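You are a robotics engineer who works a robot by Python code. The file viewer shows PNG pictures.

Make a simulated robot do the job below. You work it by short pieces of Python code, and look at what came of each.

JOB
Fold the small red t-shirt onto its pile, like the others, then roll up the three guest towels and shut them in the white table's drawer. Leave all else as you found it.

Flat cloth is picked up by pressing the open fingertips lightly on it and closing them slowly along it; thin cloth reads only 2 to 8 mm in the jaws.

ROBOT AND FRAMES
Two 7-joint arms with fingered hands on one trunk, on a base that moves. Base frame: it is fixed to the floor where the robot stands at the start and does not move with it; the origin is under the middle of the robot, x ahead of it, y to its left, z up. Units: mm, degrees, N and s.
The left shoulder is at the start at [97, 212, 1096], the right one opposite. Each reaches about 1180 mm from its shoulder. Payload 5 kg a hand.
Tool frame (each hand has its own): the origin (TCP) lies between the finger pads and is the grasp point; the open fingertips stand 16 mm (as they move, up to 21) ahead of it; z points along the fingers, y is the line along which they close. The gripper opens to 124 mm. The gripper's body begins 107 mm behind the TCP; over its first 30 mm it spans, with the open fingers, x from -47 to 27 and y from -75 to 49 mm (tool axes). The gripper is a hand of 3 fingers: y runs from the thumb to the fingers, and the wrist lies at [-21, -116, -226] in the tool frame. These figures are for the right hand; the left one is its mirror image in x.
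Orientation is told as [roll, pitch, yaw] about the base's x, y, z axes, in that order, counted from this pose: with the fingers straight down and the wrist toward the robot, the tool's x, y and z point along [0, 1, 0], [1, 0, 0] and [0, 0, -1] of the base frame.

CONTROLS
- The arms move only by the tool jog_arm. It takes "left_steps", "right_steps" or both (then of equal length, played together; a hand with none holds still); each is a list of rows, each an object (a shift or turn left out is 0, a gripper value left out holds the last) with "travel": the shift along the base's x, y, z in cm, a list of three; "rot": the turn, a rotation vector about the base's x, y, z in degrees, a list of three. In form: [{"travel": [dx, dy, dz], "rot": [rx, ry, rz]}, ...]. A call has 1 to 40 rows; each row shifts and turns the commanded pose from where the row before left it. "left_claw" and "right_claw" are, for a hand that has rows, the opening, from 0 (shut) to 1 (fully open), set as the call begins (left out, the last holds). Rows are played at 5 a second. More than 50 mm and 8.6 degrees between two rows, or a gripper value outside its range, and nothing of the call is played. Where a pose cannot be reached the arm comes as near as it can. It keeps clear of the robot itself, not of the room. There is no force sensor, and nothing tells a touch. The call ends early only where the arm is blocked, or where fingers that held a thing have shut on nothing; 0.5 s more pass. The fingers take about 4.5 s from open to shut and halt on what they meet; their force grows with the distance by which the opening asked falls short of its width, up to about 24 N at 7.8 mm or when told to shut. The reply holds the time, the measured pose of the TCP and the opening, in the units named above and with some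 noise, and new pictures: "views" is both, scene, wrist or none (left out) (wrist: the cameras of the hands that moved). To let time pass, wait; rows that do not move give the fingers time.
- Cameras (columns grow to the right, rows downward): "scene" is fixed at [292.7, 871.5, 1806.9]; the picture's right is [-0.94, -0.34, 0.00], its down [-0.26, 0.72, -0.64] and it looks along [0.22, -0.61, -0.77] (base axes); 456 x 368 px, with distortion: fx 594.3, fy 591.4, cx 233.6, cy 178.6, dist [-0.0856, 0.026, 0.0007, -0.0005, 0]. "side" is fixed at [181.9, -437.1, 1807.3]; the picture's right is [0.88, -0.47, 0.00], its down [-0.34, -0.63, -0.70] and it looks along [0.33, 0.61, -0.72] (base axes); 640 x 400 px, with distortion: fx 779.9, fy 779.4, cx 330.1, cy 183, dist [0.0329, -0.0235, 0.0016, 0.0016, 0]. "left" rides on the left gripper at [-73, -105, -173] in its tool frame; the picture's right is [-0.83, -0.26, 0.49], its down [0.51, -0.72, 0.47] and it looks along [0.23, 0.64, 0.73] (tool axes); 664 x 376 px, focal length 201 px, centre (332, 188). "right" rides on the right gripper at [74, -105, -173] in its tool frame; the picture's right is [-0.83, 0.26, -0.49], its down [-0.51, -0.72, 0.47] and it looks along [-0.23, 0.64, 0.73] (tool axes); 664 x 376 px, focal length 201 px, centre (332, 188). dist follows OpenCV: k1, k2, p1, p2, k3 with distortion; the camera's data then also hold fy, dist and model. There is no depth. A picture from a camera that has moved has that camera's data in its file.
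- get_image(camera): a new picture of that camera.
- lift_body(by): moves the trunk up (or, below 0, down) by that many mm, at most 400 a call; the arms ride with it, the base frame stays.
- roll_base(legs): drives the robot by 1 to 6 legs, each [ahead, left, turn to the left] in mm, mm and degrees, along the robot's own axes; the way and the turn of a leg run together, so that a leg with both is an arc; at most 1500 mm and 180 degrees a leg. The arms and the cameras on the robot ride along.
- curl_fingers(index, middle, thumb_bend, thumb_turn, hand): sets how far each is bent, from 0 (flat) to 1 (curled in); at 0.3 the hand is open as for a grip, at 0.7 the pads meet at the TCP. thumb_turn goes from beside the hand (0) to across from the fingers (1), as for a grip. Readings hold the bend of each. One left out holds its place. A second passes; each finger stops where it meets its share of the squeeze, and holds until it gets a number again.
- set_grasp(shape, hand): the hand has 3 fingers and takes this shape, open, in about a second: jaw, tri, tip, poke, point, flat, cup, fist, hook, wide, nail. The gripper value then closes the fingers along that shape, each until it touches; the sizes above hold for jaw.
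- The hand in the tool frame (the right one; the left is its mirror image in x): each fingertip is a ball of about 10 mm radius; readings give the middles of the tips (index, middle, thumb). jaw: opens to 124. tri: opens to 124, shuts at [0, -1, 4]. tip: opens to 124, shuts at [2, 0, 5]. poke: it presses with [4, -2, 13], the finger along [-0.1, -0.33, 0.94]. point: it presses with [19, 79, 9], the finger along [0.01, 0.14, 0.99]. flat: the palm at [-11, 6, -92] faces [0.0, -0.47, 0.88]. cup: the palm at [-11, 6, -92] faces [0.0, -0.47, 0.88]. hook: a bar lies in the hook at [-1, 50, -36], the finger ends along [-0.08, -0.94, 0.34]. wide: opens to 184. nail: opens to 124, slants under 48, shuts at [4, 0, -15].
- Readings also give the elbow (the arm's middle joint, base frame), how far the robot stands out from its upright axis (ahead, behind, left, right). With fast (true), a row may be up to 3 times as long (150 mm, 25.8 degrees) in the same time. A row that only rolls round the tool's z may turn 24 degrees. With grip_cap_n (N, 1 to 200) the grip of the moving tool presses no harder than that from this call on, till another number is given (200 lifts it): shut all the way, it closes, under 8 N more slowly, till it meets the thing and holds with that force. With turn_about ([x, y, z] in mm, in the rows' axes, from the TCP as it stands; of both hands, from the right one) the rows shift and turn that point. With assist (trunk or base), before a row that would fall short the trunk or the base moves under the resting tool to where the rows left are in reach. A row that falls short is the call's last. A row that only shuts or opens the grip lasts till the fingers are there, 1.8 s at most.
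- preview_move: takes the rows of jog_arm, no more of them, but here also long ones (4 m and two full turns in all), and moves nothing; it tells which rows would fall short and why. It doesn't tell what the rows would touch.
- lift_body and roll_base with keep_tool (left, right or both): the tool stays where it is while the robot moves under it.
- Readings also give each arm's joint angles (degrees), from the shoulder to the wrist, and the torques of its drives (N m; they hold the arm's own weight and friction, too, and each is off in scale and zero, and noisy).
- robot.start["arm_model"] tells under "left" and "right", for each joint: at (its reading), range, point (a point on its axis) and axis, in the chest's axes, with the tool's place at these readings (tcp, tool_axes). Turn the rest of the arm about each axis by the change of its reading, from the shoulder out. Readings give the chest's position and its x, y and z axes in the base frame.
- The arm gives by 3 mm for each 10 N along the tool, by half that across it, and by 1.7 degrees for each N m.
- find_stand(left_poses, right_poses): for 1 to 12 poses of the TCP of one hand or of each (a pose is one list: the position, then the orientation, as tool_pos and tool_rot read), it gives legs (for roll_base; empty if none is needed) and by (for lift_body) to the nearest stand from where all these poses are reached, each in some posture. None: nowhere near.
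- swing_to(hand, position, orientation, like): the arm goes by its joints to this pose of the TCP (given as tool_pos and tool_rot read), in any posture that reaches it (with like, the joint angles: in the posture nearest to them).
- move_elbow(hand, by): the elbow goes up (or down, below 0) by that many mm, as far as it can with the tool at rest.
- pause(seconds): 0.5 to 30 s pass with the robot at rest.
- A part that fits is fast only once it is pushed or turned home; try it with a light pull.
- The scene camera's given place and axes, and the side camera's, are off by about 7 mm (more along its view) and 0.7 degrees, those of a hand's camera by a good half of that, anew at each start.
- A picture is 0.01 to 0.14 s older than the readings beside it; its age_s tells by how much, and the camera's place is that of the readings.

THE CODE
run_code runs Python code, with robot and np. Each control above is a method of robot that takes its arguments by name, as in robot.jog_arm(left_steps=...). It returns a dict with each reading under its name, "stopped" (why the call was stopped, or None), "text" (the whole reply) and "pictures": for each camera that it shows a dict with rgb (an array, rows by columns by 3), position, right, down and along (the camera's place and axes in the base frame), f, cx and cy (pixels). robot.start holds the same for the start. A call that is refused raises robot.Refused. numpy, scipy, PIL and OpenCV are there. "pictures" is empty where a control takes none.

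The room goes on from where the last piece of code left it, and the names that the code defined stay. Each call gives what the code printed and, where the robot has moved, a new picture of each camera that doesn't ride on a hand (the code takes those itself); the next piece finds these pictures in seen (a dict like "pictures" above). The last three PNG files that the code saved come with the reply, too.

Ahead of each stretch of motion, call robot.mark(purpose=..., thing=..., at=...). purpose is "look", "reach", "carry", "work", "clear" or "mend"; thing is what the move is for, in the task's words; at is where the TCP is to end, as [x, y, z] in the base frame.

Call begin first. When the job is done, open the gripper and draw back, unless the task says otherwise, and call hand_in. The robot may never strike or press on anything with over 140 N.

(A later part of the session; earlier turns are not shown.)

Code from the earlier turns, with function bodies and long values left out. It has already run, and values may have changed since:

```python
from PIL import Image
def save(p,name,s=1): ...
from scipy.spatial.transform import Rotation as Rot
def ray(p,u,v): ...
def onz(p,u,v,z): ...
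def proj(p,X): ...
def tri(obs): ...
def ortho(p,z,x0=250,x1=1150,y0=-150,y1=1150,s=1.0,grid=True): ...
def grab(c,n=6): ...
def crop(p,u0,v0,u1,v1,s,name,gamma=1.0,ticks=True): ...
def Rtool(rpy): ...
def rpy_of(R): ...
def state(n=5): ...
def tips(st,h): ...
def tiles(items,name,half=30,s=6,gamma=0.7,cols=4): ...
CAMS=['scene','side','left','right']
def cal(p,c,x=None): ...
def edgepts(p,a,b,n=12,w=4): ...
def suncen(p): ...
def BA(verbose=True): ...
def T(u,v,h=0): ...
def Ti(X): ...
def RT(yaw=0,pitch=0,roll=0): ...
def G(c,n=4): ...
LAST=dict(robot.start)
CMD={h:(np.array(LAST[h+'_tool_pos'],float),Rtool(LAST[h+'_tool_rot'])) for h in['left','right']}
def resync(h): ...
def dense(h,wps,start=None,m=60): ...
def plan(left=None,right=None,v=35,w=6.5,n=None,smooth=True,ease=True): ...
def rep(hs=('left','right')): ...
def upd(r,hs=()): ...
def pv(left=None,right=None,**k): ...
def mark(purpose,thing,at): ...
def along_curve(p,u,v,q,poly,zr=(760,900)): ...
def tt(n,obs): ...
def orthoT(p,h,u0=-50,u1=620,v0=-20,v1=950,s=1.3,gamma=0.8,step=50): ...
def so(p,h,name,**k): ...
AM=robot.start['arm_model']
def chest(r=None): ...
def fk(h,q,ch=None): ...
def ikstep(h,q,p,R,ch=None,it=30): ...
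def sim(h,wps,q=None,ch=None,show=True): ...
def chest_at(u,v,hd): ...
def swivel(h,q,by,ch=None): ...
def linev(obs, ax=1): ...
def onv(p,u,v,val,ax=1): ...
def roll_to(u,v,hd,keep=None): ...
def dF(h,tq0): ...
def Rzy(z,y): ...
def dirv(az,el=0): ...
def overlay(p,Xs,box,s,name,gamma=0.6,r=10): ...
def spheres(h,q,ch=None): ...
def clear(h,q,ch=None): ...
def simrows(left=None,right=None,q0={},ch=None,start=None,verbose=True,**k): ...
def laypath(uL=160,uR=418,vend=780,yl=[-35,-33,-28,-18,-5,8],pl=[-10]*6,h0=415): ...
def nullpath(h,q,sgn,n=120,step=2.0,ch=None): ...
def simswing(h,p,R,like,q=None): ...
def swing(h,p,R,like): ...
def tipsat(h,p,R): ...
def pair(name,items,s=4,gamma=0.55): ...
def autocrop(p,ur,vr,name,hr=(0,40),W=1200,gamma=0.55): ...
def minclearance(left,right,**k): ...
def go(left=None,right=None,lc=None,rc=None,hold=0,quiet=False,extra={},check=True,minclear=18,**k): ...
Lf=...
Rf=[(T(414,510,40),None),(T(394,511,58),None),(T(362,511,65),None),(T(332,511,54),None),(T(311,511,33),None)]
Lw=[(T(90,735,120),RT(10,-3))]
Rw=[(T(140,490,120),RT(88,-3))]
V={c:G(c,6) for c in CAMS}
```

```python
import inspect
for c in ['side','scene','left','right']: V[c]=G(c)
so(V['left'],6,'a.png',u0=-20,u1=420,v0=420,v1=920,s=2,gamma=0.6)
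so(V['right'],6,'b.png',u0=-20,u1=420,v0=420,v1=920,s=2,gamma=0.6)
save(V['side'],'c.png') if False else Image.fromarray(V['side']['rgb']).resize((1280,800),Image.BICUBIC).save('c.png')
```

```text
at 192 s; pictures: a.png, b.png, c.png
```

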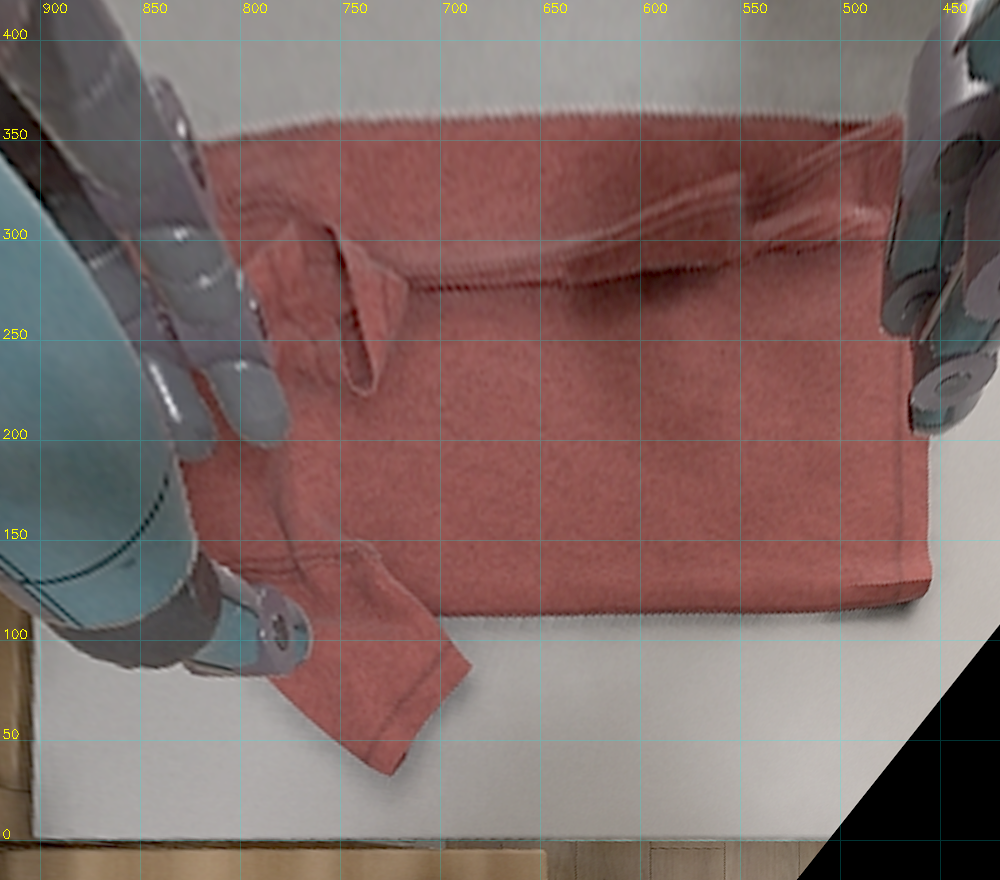

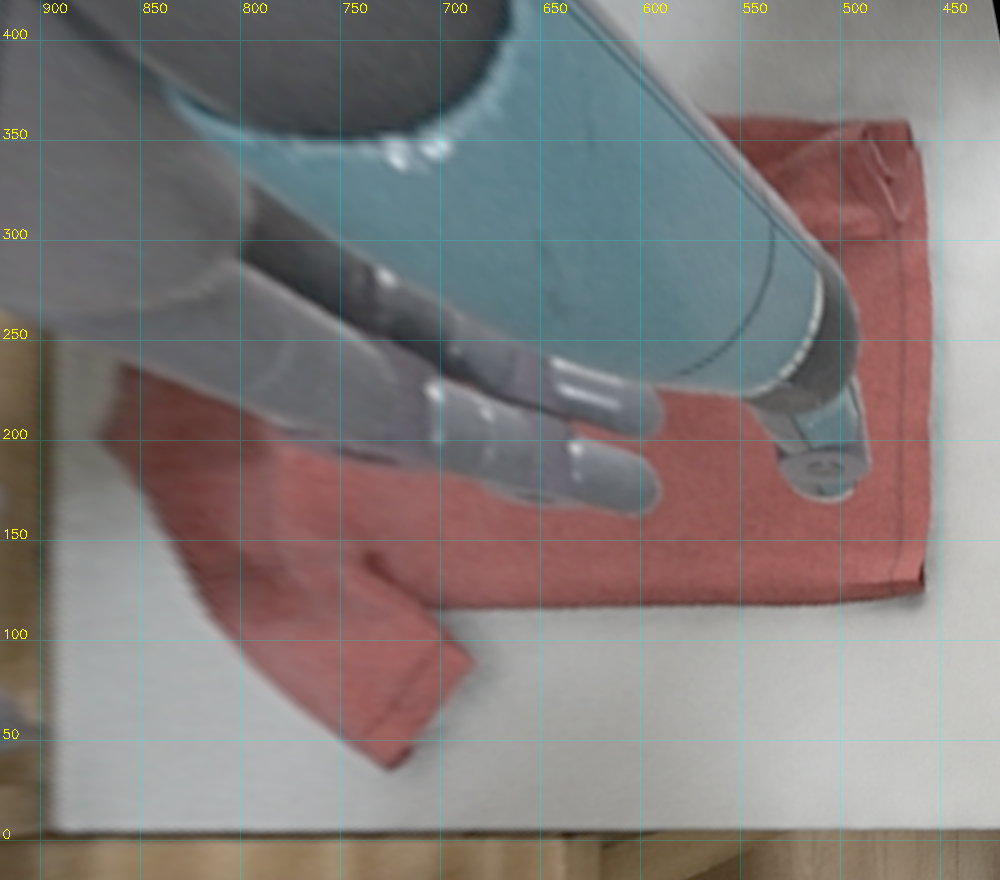

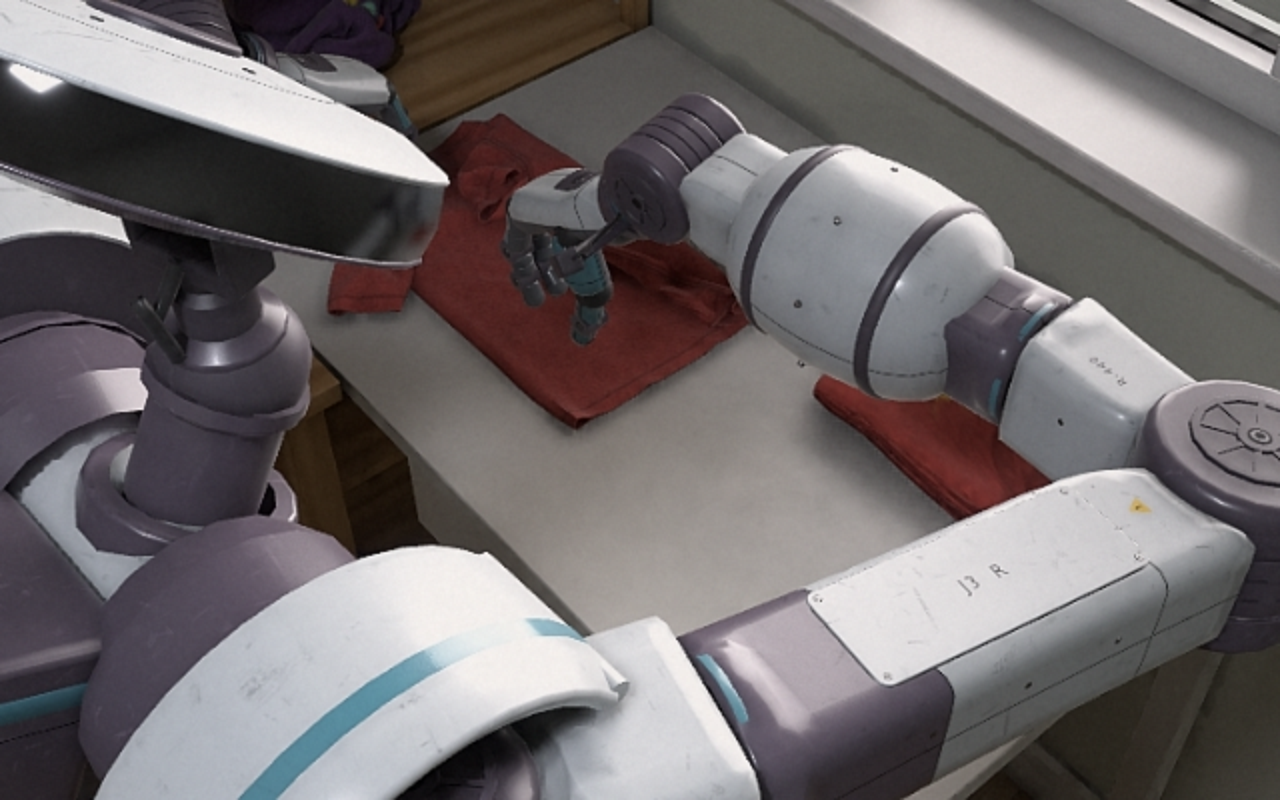

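```python
RL=RT(20,-2);RR=RT(88,-2)
q,st=simrows([(T(82,730,50),RL),(T(80,729,16.5),RL)],[(T(132,499,52),RR),(T(131,500,20),RR)])
q,st=simrows([(T(91,733,16.5),RL)],[(T(131,512,20),RR)],q0=q,start=st)
RL2=RT(10,-2)
q,st=simrows([(T(100,733,60),RL),(T(170,733,105),RL),(T(240,733,80),RL2),(T(275,733,40),RL2)],[(T(135,510,45),RR),(T(165,505,62),RR),(T(195,502,52),RR),(T(212,500,34),RR)],q0=q,start=st)
print(LAST['left_fingertips'],LAST['right_fingertips'])
```

```text
left 5 rows err 0.0 clear (67, 'hand', 'table', 4) q [ -9.  59.  27. 134.  35. -67.  46.] elb [-465.  842.  215.] wr [-44. 707. 238.]
right 5 rows err 0.0 clear (71, 'hand', 'table', 4) q [107.  16. -98. 108.  67. -45.  12.] elb [164. -63. 302.] wr [148. 376. 241.]
  arm-arm (125, 'cam', 'hand', 4)
left 1 rows err 0.0 clear (67, 'hand', 'table', 0) q [ -7.  60.  26. 132.  35. -66.  47.] elb [-453.  848.  218.] wr [-33. 711. 238.]
right 1 rows err 0.2 clear (71, 'hand', 'table', 0) q [107.  14. -98. 106.  67. -45.  12.] elb [166. -51. 301.] wr [148. 388. 241.]
  arm-arm (112, 'cam', 'hand', 0)
left 9 rows err 0.1 clear (21, 'fore', 'post', 8) q [-18. 111.  19. 111.  45. -33.  75.] elb [-186.  882.  509.] wr [150. 733. 261.]
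right 9 rows err 0.1 clear (80, 'hand', 'table', 0) q [109.  15. -96.  98.  79. -44.  -2.] elb [168. -59. 316.] wr [229. 376. 255.]
  arm-arm (93, 'cam', 'hand', 8)
[[-8.4, 32.2, 5.2], [16.3, 32.4, 5.9], [0.1, -32.2, 4.4]] [[8.2, 27.9, 4.7], [-15.0, 28.5, 4.8], [0.2, -29.9, 4.2]]
at 192 s; pictures: none, as the robot has not moved
```

```python
for y0,y1,v1 in [(20,20,728),(20,30,728),(45,45,728),(10,25,725),(70,70,728),(45,60,728)]:
    print('---',y0,y1)
    RL=RT(y0,-2);RL2=RT(y1,-2)
    q,st=simrows([(T(82,730,50),RL),(T(80,729,16.5),RL)],[(T(132,499,52),RR),(T(131,500,20),RR)],verbose=False)
    q,st=simrows([(T(91,733,16.5),RL)],[(T(131,512,20),RR)],q0=q,start=st,verbose=False)
    q,st=simrows([(T(100,733,60),RL),(T(170,731,105),RT((y0+y1)/2,-2)),(T(240,v1,80),RL2),(T(285,v1,40),RL2)],[(T(135,510,45),RR),(T(165,505,62),RR),(T(195,502,52),RR),(T(212,500,34),RR)],q0=q,start=st)
```

```text
--- 20 20
left 9 rows err 0.2 clear (37, 'fore', 'post', 6) q [-21. 115.  20. 112.  42. -40.  90.] elb [-158.  870.  521.] wr [161. 706. 261.]
right 9 rows err 0.2 clear (81, 'hand', 'table', 0) q [109.  15. -96.  98.  79. -44.  -2.] elb [168. -59. 316.] wr [229. 376. 255.]
  arm-arm (71, 'cam', 'hand', 8)
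--- 20 30
left 9 rows err 0.2 clear (61, 'fore', 'post', 7) q [ 49.  62. -21. 113.  33. -78.  58.] elb [-238.  854.  204.] wr [167. 685. 261.]
right 9 rows err 0.2 clear (81, 'hand', 'table', 0) q [109.  15. -96.  98.  79. -44.  -2.] elb [168. -59. 316.] wr [229. 376. 255.]
  arm-arm (59, 'cam', 'hand', 8)
--- 45 45
left 9 rows err 0.1 clear (60, 'elbow', 'towels', 8) q [ 52.  59. -24. 113.  26. -90.  70.] elb [-214.  839.  185.] wr [182. 656. 261.]
right 9 rows err 0.2 clear (81, 'hand', 'table', 0) q [109.  15. -96.  98.  79. -44.  -2.] elb [168. -59. 316.] wr [229. 376. 255.]
  arm-arm (55, 'cam', 'hand', 8)
--- 10 25
left 9 rows err 0.2 clear (44, 'fore', 'post', 6) q [-22. 116.  21. 113.  41. -44.  95.] elb [-148.  866.  524.] wr [164. 692. 261.]
right 9 rows err 0.2 clear (81, 'hand', 'table', 0) q [109.  15. -96.  98.  79. -44.  -2.] elb [168. -59. 316.] wr [229. 376. 255.]
  arm-arm (62, 'cam', 'hand', 8)
--- 70 70
left 9 rows err 0.1 clear (41, 'elbow', 'towels', 8) q [  60.   53.  -29.  109.   20. -108.   89.] elb [-165.  811.  166.] wr [223. 619. 261.]
right 9 rows err 0.2 clear (81, 'hand', 'table', 0) q [109.  15. -96.  98.  79. -44.  -2.] elb [168. -59. 316.] wr [229. 376. 255.]
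  arm-arm (42, 'cam', 'hand', 0)
--- 45 60
left 9 rows err 0.1 clear (44, 'elbow', 'towels', 8) q [  56.   55.  -26.  111.   22. -101.   81.] elb [-185.  820.  169.] wr [205. 632. 261.]
right 9 rows err 0.2 clear (81, 'hand', 'table', 0) q [109.  15. -96.  98.  79. -44.  -2.] elb [168. -59. 316.] wr [229. 376. 255.]
  arm-arm (63, 'wrist', 'hand', 8)
at 192 s; pictures: none, as the robot has not moved
```

```python
def qpath(h,wps,q0=None,start=None,ch=None,**k):
    sv=dict(CMD)
    if start: CMD.update(start)
    o,e=plan(**{h:wps},**k);q=np.array(LAST[h+'_joint angles'] if q0 is None else q0,float);p,R=CMD[h]
    for row in o[h+'_steps']:
        p=p+np.array(row['travel'])*10;R=Rot.from_rotvec(row['rot'],degrees=True).as_matrix()@R
        q,er=ikstep(h,q,p,R,ch);print(Ti(p).round(0),q.round(0),round(er,1),clear(h,q,ch),Ti(fk(h,q,ch)[2][3]).round(0))
    CMD.update(sv);return q
for y0,y1,v1 in [(10,25,725),(10,35,725)]:
    RL=RT(y0,-2);RL2=RT(y1,-2)
    q,st=simrows([(T(82,730,50),RL),(T(80,729,16.5),RL),(T(91,733,16.5),RL)],None,verbose=False)
    qpath('left',[(T(100,733,60),RL),(T(170,731,105),RT((y0+y1)/2,-2)),(T(240,v1,80),RL2),(T(285,v1,40),RL2)],q['left'],st)
```

```text
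[ 92. 733.  32.] [ -9.  61.  31. 131.  44. -62.  34.] 0.0 (83, 'hand', 'table') [-460.  850.  227.]
[ 99. 733.  59.] [ -8.  62.  33. 132.  47. -64.  34.] 0.0 (109, 'wrist', 'board1') [-449.  858.  237.]
[122. 733.  85.] [ -4.  66.  31. 131.  47. -67.  40.] 0.0 (114, 'wrist', 'board1') [-419.  872.  255.]
[157. 732. 103.] [  2.  74.  25. 129.  47. -68.  48.] 0.2 (89, 'fore', 'board1') [-374.  892.  294.]
[190. 729. 102.] [  9.  85.  12. 126.  47. -63.  61.] 0.1 (64, 'fore', 'post') [-326.  909.  368.]
[224. 726.  88.] [ -4. 105.  12. 122.  45. -51.  83.] 0.0 (50, 'fore', 'post') [-243.  897.  503.]
[254. 725.  71.] [-13. 111.  17. 118.  43. -48.  90.] 0.1 (44, 'fore', 'post') [-194.  882.  523.]
[275. 725.  51.] [-19. 114.  20. 114.  42. -45.  94.] 0.0 (46, 'fore', 'post') [-162.  871.  525.]
[285. 725.  40.] [-22. 116.  21. 113.  41. -44.  95.] 0.0 (48, 'fore', 'post') [-148.  866.  524.]
[ 92. 733.  32.] [ -9.  61.  31. 131.  44. -62.  34.] 0.0 (83, 'hand', 'table') [-460.  850.  227.]
[ 99. 733.  59.] [ -8.  62.  33. 132.  47. -64.  34.] 0.0 (109, 'wrist', 'board1') [-449.  858.  237.]
[122. 733.  85.] [ -4.  66.  31. 132.  46. -68.  43.] 0.0 (119, 'wrist', 'board1') [-417.  873.  254.]
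[157. 732. 103.] [  3.  74.  23. 130.  45. -70.  54.] 0.0 (91, 'fore', 'board1') [-368.  894.  297.]
[190. 729. 102.] [ 12.  94.   3. 127.  45. -61.  76.] 0.1 (65, 'fore', 'post') [-300.  910.  438.]
[224. 726.  88.] [ -7. 108.  15. 123.  44. -56.  94.] 0.0 (55, 'fore', 'post') [-222.  890.  516.]
[254. 725.  71.] [-16. 114.  20. 118.  44. -55. 101.] 0.1 (56, 'fore', 'post') [-173.  873.  532.]
[275. 725.  51.] [-21. 117.  22. 115.  43. -52. 104.] 0.0 (61, 'fore', 'post') [-142.  861.  532.]
[285. 725.  40.] [-23. 119.  23. 113.  43. -51. 105.] 0.0 (57, 'fore', 'post') [-129.  856.  530.]
at 192 s; pictures: none, as the robot has not moved
```

```python
RL=RT(12,-2);RR=RT(88,-2)
mark('reach','small red t-shirt (near sleeve and hem)',T(80,728,16.5))
tq0={h:np.array(LAST[h+'_joint torques']) for h in ['left','right']}
go([(T(82,729,50),RL),(T(80,728,17),RL)],[(T(132,499,52),RR),(T(131,500,20.5),RR)],lc=0.31,rc=0.31,v=28,hold=1)
for c in ['left','right']: V[c]=G(c)
pair('a.png',[(V['left'],(240,100,420,280)),(V['right'],(244,100,424,280))])
for h in ['left','right']: print(proj(V[h],np.array(LAST[h+'_tool_pos'])))
```

```text
t 193.3 rows 7 clear (68, 'hand', 'table', 'left', 5)
left T [ 80.7 727.2  21.2] base [456.7 670.2 797.2] rot [0.2, -2.0, 23.6] err [ 0.9 -0.6  4.2] 0.3 w 36.6 
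   tips [[-7.8, 28.9, 5.6], [15.8, 29.1, 5.2], [0.9, -29.4, 2.8]] tip h [16.6 17.1 17.4] 
   q [-10.1, 59.2, 29.9, 132.5, 41.2, -62.3, 36.4] tq [2.74, 16.59, 12.93, 4.48, 0.19, 0.2, 0.03] elb [-104.7, 672.0, 995.9]
right T [130.5 499.5  22.1] base [552.1 457.5 798.1] rot [0.0, -2.0, 99.9] err [-0.4 -0.6  1.6] 0.1 w 37.8 
   tips [[8.2, 27.9, 4.7], [-15.0, 28.5, 4.8], [0.2, -29.9, 4.2]] tip h [18.4 18.3 16.9] 
   q [107.8, 15.7, -98.0, 107.5, 67.1, -44.6, 12.2] tq [51.69, -0.35, 21.2, 5.05, 0.04, 0.76, -0.33] elb [700.9, -84.9, 1082.0]
[[327.23624296 227.27060042]]
[[334.63324123 232.07307982]]
at 193 s; pictures: scene, side, a.png
```

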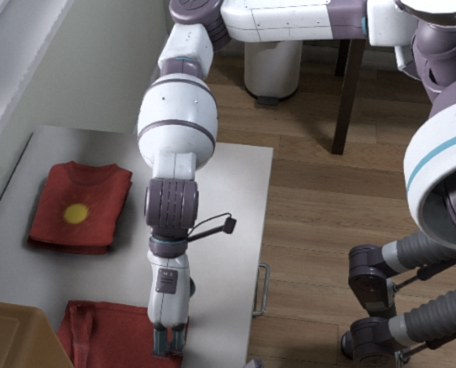

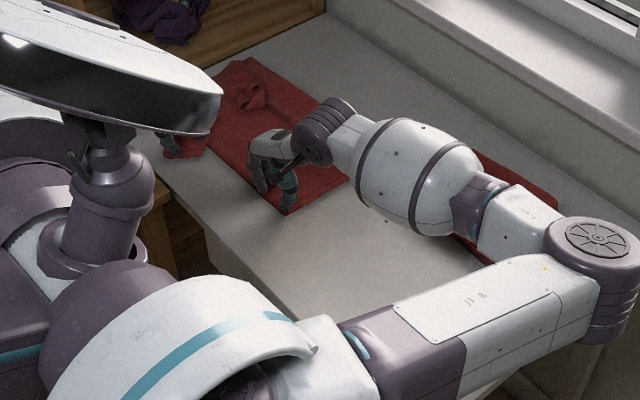

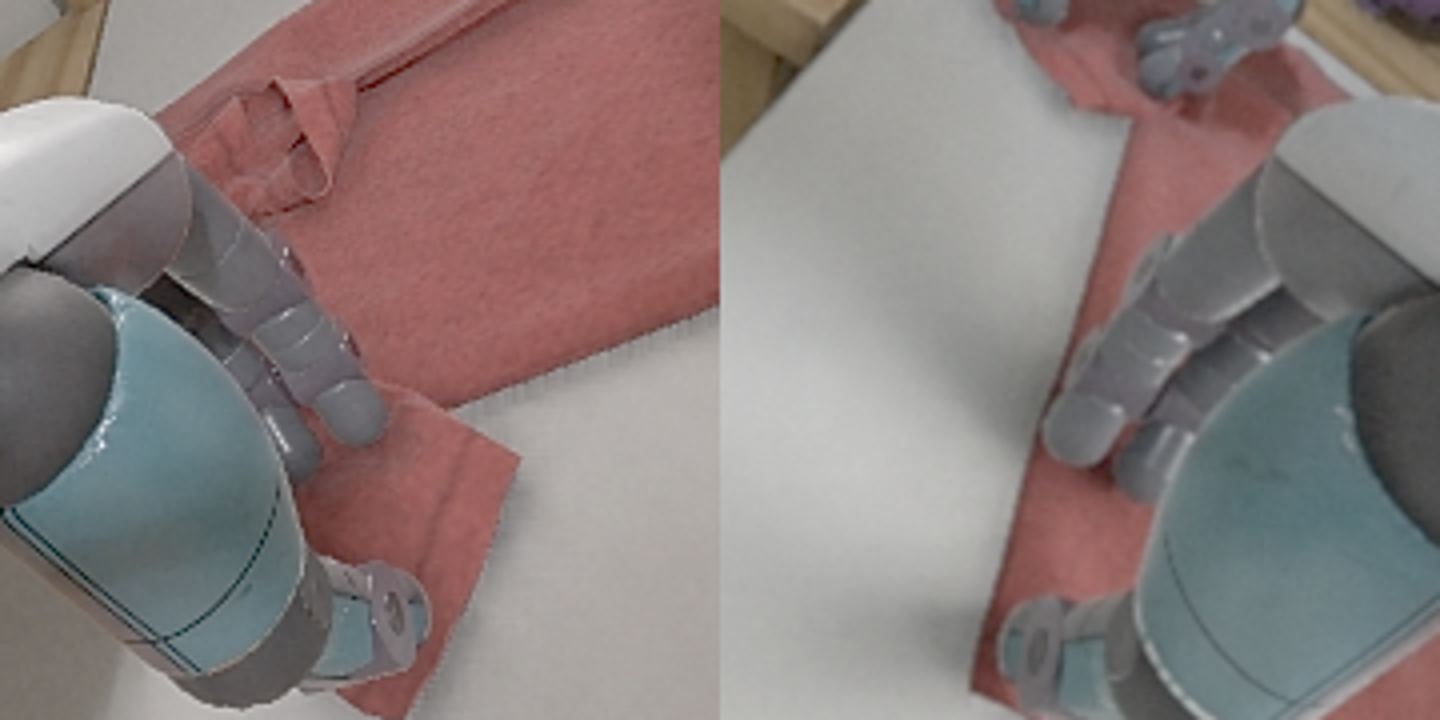

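```python
mark('work','small red t-shirt: pinch near sleeve and hem',T(91,731,19))
go([(T(91,730.5,19),RL)],[(T(131,512,20.3),RR)],lc=0,rc=0,n=7,hold=2)
for c in ['left','right']: V[c]=G(c)
pair('a.png',[(V['left'],(260,130,420,290)),(V['right'],(254,130,414,290))])
```

```text
t 197.4 rows 9 clear (68, 'hand', 'table', 'left', 0)
left T [ 91.5 729.7  20.9] base [466.7 674.8 796.9] rot [0.2, -2.0, 23.7] err [ 0.6 -0.7  1.9] 0.2 w 0.0 
   tips [[-7.8, 2.7, 5.4], [15.3, 3.5, 4.5], [1.1, -14.6, 4.6]] tip h [15.6 16.6 15.8] 
   q [-8.5, 60.3, 28.5, 131.4, 41.2, -62.1, 37.0] tq [4.71, 17.64, 17.24, 6.41, -0.18, 0.99, 0.1] elb [-95.9, 677.9, 997.9]
right T [131.7 511.8  21.4] base [550.8 469.8 797.4] rot [-0.1, -2.0, 99.9] err [ 0.7 -0.1  1.1] 0.1 w 0.0 
   tips [[5.2, 5.2, 4.8], [-16.4, 6.1, 5.9], [-3.5, -4.8, 3.0]] tip h [16.8 15.7 18.2] 
   q [107.6, 14.4, -97.7, 106.3, 66.8, -44.8, 12.4] tq [50.95, -0.51, 21.14, 5.84, -0.08, 1.02, -0.21] elb [699.9, -74.0, 1080.2]
at 197 s; pictures: scene, side, a.png
```

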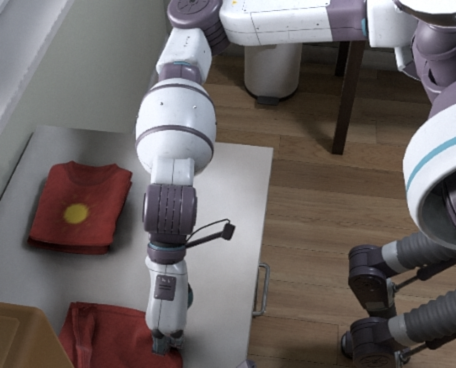

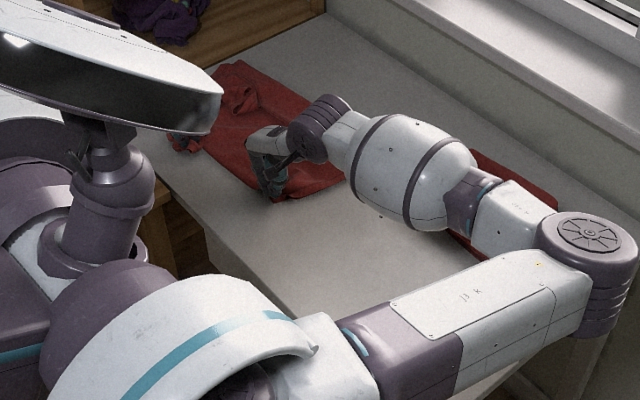

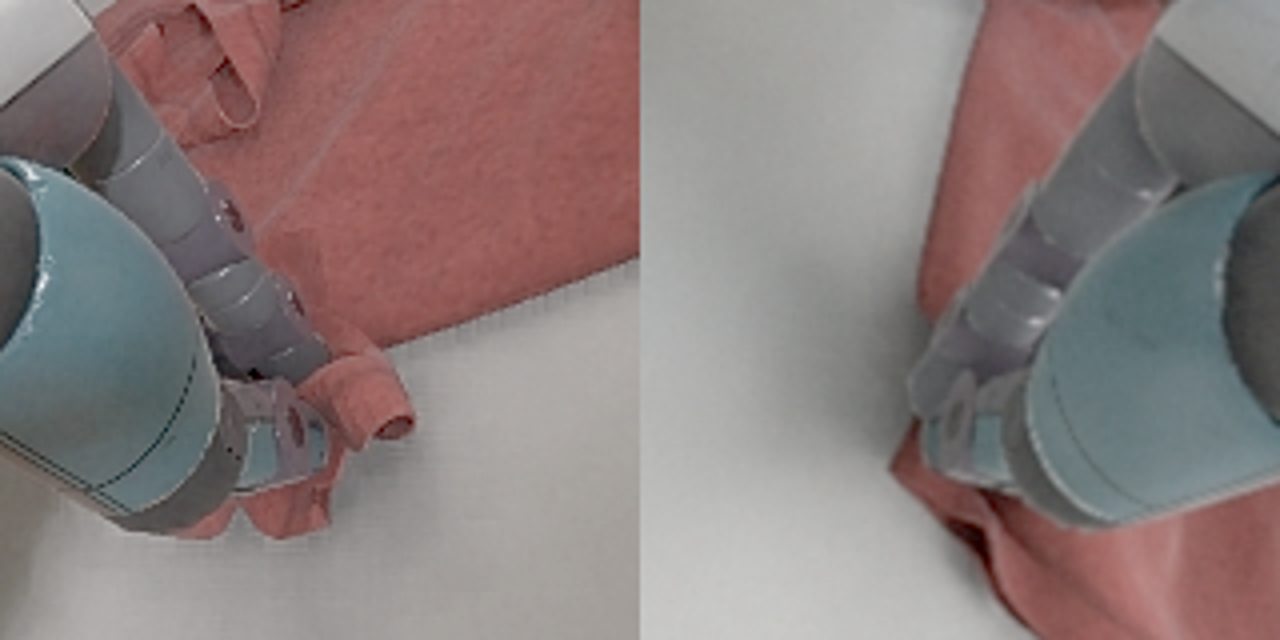

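```python
mark('work','small red t-shirt: fold near side in',T(235,728,70))
RL2=RT(28,-2)
go([(T(102,731,58),RL),(T(165,731,98),RT(20,-2)),(T(235,728,72),RL2)],[(T(135,510,42),RR),(T(160,506,58),RR),(T(195,502,48),RR)],v=28)
for c in ['left','right']: V[c]=G(c)
so(V['left'],8,'a.png',u0=-20,u1=420,v0=420,v1=920,s=2,gamma=0.6)
so(V['right'],8,'b.png',u0=-20,u1=420,v0=420,v1=920,s=2,gamma=0.6)
pair('c.png',[(V['left'],(220,100,460,340)),(V['right'],(214,100,454,340))],s=3)
```

```text
t 200.2 rows 9 clear (64, 'fore', 'board1', 'left', 6)
left T [235.4 727.7  72.2] base [608.  702.4 848.2] rot [0.3, -1.9, 40.0] err [ 0.5 -0.2  0.2] 0.4 w 0.0 
   tips [[-7.8, 2.7, 5.4], [15.3, 3.5, 4.5], [1.6, -14.1, 3.9]] tip h [66.9 67.9 67.8] 
   q [-10.6, 109.3, 15.7, 120.3, 42.7, -51.6, 92.4] tq [20.7, 17.58, 20.68, -3.8, -0.65, -0.01, 0.05] elb [140.9, 767.0, 1293.7]
right T [194.8 502.2  47.9] base [614.5 473.4 823.9] rot [0.0, -2.0, 100.0] err [-0.3  0.2 -0.1] 0.2 w 0.0 
   tips [[5.1, 4.1, 5.1], [-16.4, 6.1, 5.9], [-3.5, -4.8, 3.0]] tip h [42.9 42.2 44.7] 
   q [109.9, 15.5, -95.5, 100.2, 77.6, -44.7, 1.2] tq [56.41, 1.43, 23.62, 4.96, -0.13, 1.24, -0.22] elb [705.1, -82.1, 1101.2]
at 200 s; pictures: scene, side, a.png, b.png, c.png
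```

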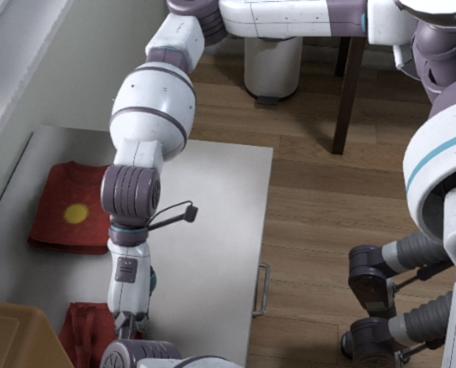

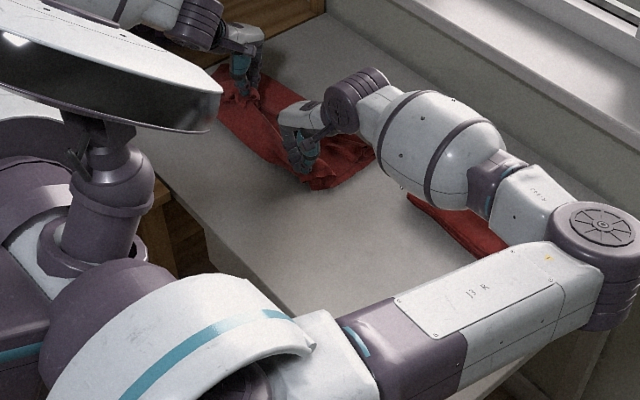

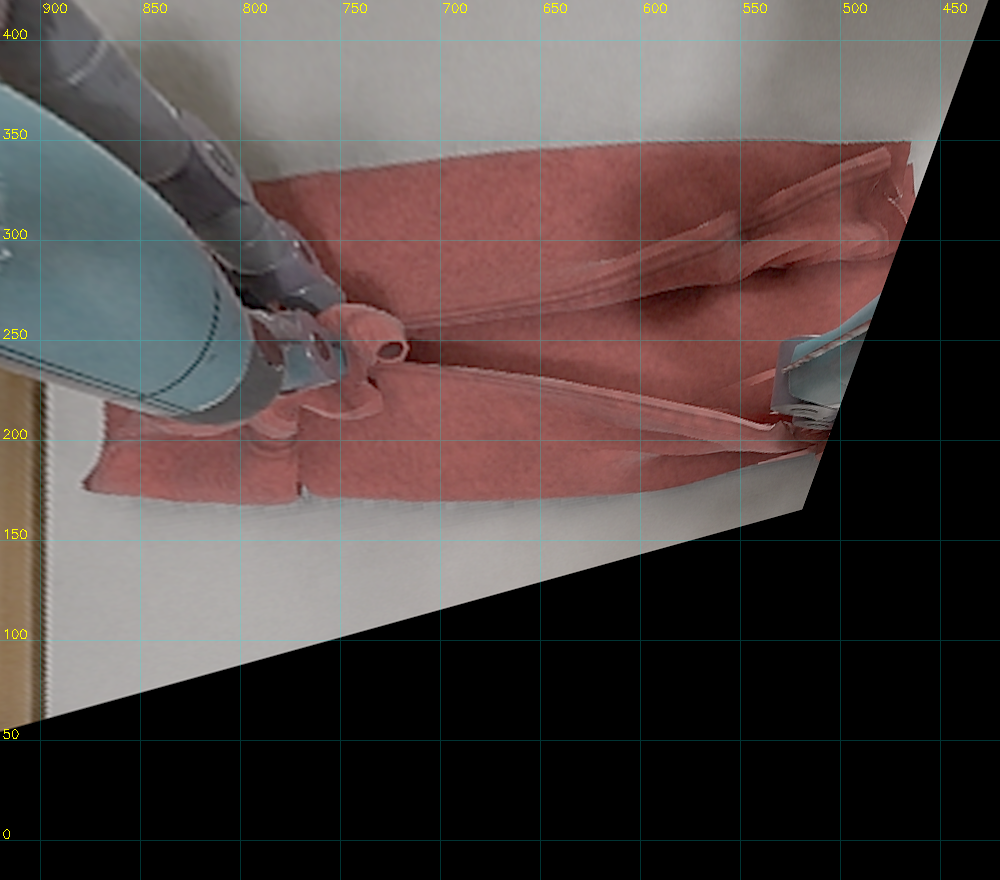

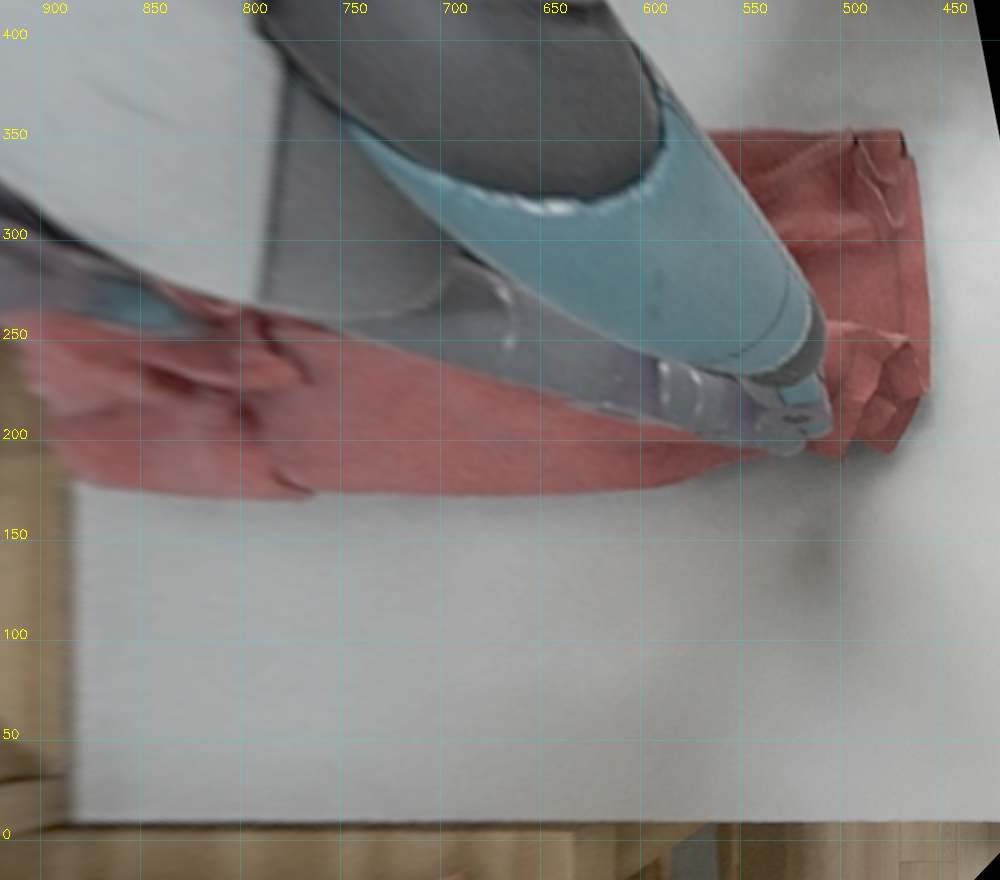

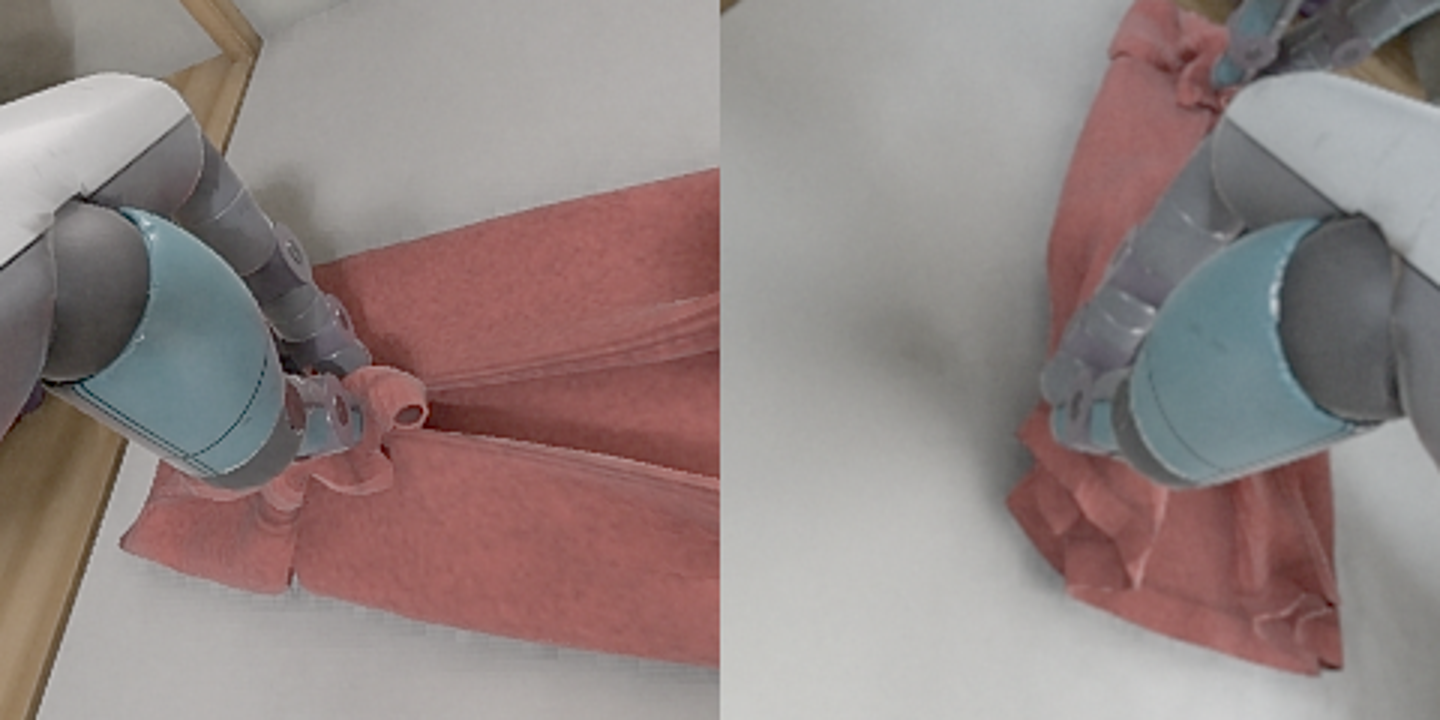

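```python
q,st=simrows([(T(198,728,62),RL2)],[(T(158,505,48),RT(88,-2,25))])
q,st=simrows([(T(200,728,48),RL2),(T(206,728,33),RL2)],[(T(185,503,50),RT(88,-2,45)),(T(208,502,38),RT(88,-2,55))],q0=q,start=st)
pv([(T(198,728,62),RL2),(T(200,728,48),RL2),(T(206,728,33),RL2)],[(T(158,505,48),RT(88,-2,25)),(T(185,503,50),RT(88,-2,45)),(T(208,502,38),RT(88,-2,55))])
print(AM['right']['range'])
```

```text
left 6 rows err 0.2 clear (48, 'fore', 'post', 0) q [ -5. 102.  11. 125.  39. -55.  89.] elb [-255.  902.  482.] wr [ 79. 689. 283.]
right 6 rows err 0.0 clear (91, 'hand', 'table', 5) q [103.  14. -89.  91. 105. -52. -12.] elb [158. -49. 275.] wr [268. 379. 239.]
  arm-arm (74, 'cam', 'hand', 0)
left 7 rows err 0.1 clear (53, 'fore', 'post', 6) q [-13. 106.  14. 122.  36. -52.  95.] elb [-226.  896.  490.] wr [ 87. 689. 254.]
right 7 rows err 0.0 clear (53, 'hand', 'table', 6) q [ 95.   5. -81.  60. 130. -75. -25.] elb [139.  25. 215.] wr [401. 376. 146.]
  arm-arm (93, 'cam', 'hand', 0)
10 rows: every row is in reach
left fingertips at the last pose, as now bent (base frame): [[587.0, 692.0, 804.0], [573.0, 710.0, 805.0], [568.0, 689.0, 804.0]]
right fingertips at the last pose, as now bent (base frame): [[620.0, 479.0, 815.0], [631.0, 483.0, 797.0], [628.0, 471.0, 808.0]]
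[[-66.0, 170.0], [-23.0, 147.0], [-147.0, 147.0], [2.0, 144.0], [-164.0, 164.0], [-115.0, 115.0], [-172.0, 172.0]]
at 200 s; pictures: scene, side
```

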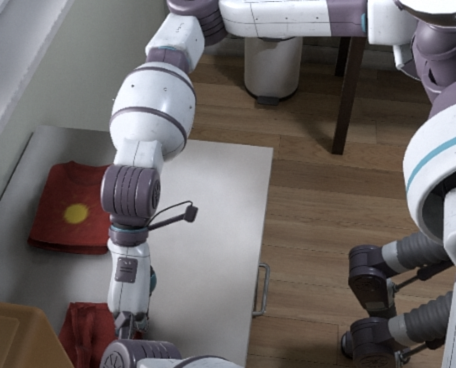

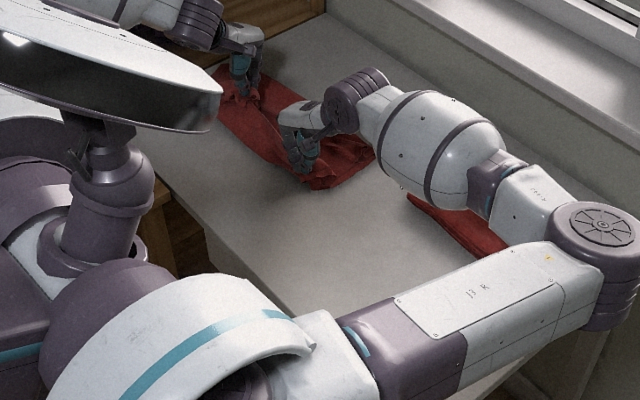

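```python
mark('work','small red t-shirt: fold near side in',T(198,728,62))
go([(T(198,728,62),RL2)],[(T(156,505,48),RT(88,-2,28))],v=20)
for c in ['left','right']: V[c]=G(c)
so(V['left'],8,'a.png',u0=80,u1=420,v0=420,v1=920,s=2,gamma=0.6)
so(V['right'],8,'b.png',u0=80,u1=420,v0=420,v1=920,s=2,gamma=0.6)
pair('c.png',[(V['left'],(220,100,460,340)),(V['right'],(214,100,454,340))],s=3)
```

```text
t 201.9 rows 6 clear (48, 'fore', 'post', 'left', 0)
left T [199.1 727.6  62.3] base [572.5 694.9 838.3] rot [0.3, -2.0, 40.0] err [ 1.2 -0.1  0.3] 0.3 w 0.0 
   tips [[-7.8, 2.7, 5.4], [15.3, 3.5, 4.5], [1.6, -14.1, 3.9]] tip h [57.  58.  57.9] 
   q [-5.6, 102.7, 11.3, 124.4, 39.3, -55.0, 89.9] tq [17.58, 20.24, 21.15, -2.58, -0.49, 0.19, 0.1] elb [97.0, 772.0, 1262.0]
right T [156.3 504.9  47.5] base [576.3 468.1 823.5] rot [28.0, -2.3, 99.7] err [ 0.3 -0.1 -0.5] 0.3 w 0.0 
   tips [[5.1, 4.1, 5.1], [-16.4, 7.4, 5.7], [-3.5, -4.8, 3.0]] tip h [45.6 35.1 43. ] 
   q [101.6, 14.0, -87.8, 89.2, 107.6, -53.9, -13.3] tq [60.1, -1.47, 23.71, 6.19, 0.87, 0.84, -0.35] elb [688.0, -73.0, 1040.1]
at 202 s; pictures: scene, side, a.png, b.png, c.png
```

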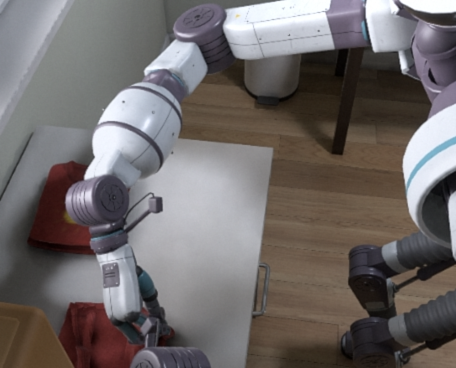

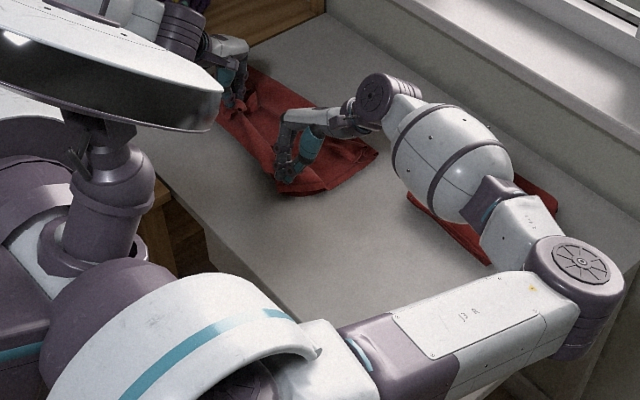

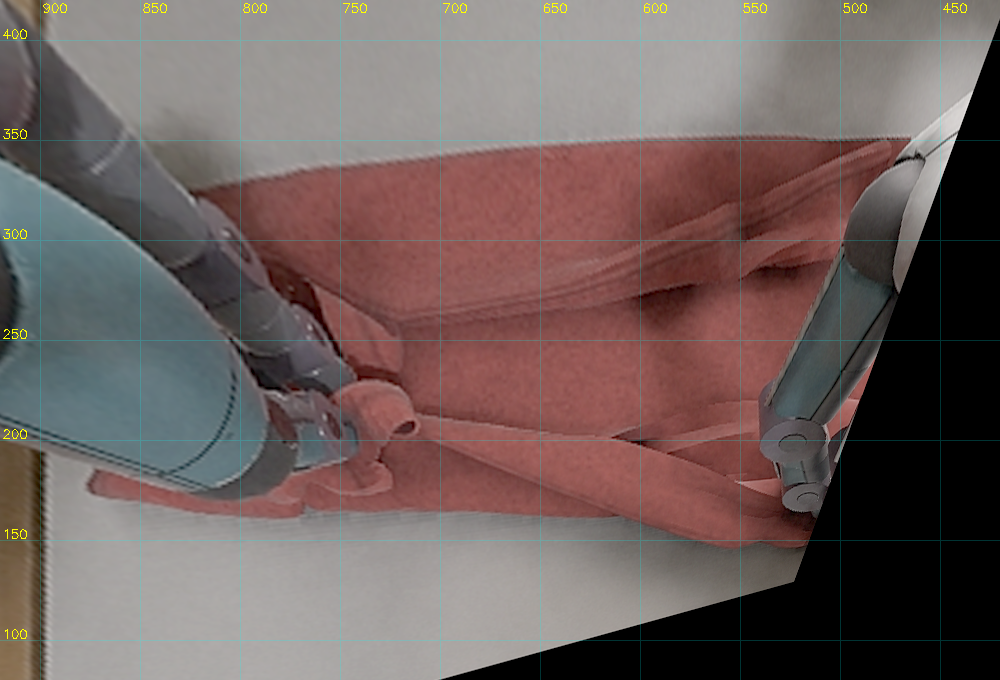

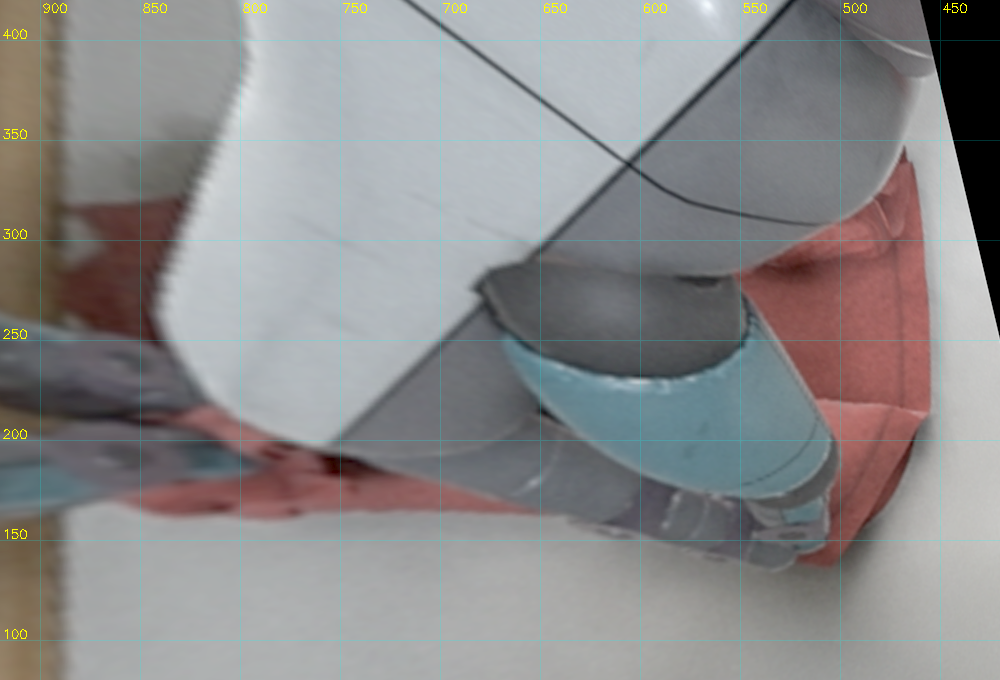

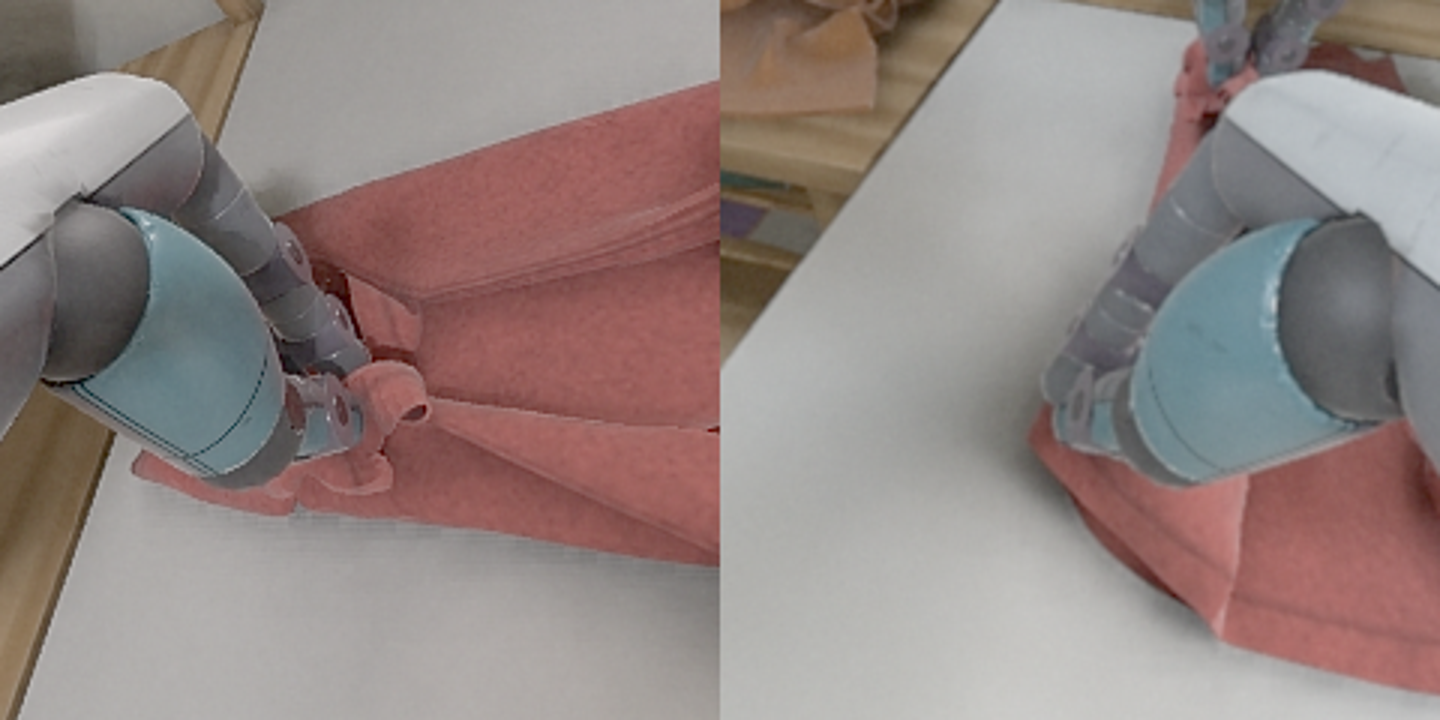

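```python
mark('work','small red t-shirt: lay near side flap',T(200,728,34))
go([(T(192,728,55),RL2),(T(192,728,44),RL2),(T(200,728,34),RL2)],[(T(151,505,39),RT(88,-2,46)),(T(178,503,39),RT(88,-2,56)),(T(212,502,42),RT(88,-2,58))],v=16,w=6)
for c in ['left','right','side','scene']: V[c]=G(c)
so(V['left'],8,'a.png',u0=80,u1=420,v0=420,v1=920,s=2,gamma=0.6)
autocrop(V['side'],(100,380),(430,800),'b.png')
pair('c.png',[(V['left'],(220,100,460,340)),(V['right'],(214,100,454,340))],s=3)
```

```text
t 204.3 rows 9 clear (52, 'hand', 'table', 'right', 5)
left T [200.2 727.6  34.1] base [573.6 695.1 810.1] rot [0.3, -1.9, 40.0] err [ 0.3 -0.3  0.1] 0.4 w 0.0 
   tips [[-7.8, 2.7, 5.4], [15.3, 3.5, 4.5], [1.6, -14.1, 3.9]] tip h [28.8 29.8 29.7] 
   q [-11.9, 104.6, 13.4, 123.1, 35.7, -52.9, 94.5] tq [18.99, 17.71, 20.49, -1.87, -0.72, -0.07, 0.09] elb [115.2, 772.8, 1262.0]
right T [211.9 502.4  41.6] base [631.2 477.1 817.6] rot [58.3, -2.1, 99.8] err [-0.2  0.4 -0.4] 0.3 w 0.0 
   tips [[5.1, 4.1, 5.1], [-16.3, 6.6, 7.4], [-5.3, -3.4, 3.1]] tip h [43.4 24.1 35.3] 
   q [94.6, 3.8, -79.7, 56.7, 131.4, -78.2, -25.2] tq [63.8, -3.67, 17.96, 10.14, 1.49, -0.05, -0.4] elb [653.0, 5.0, 986.8]
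at 205 s; pictures: scene, side, a.png, b.png, c.png
```

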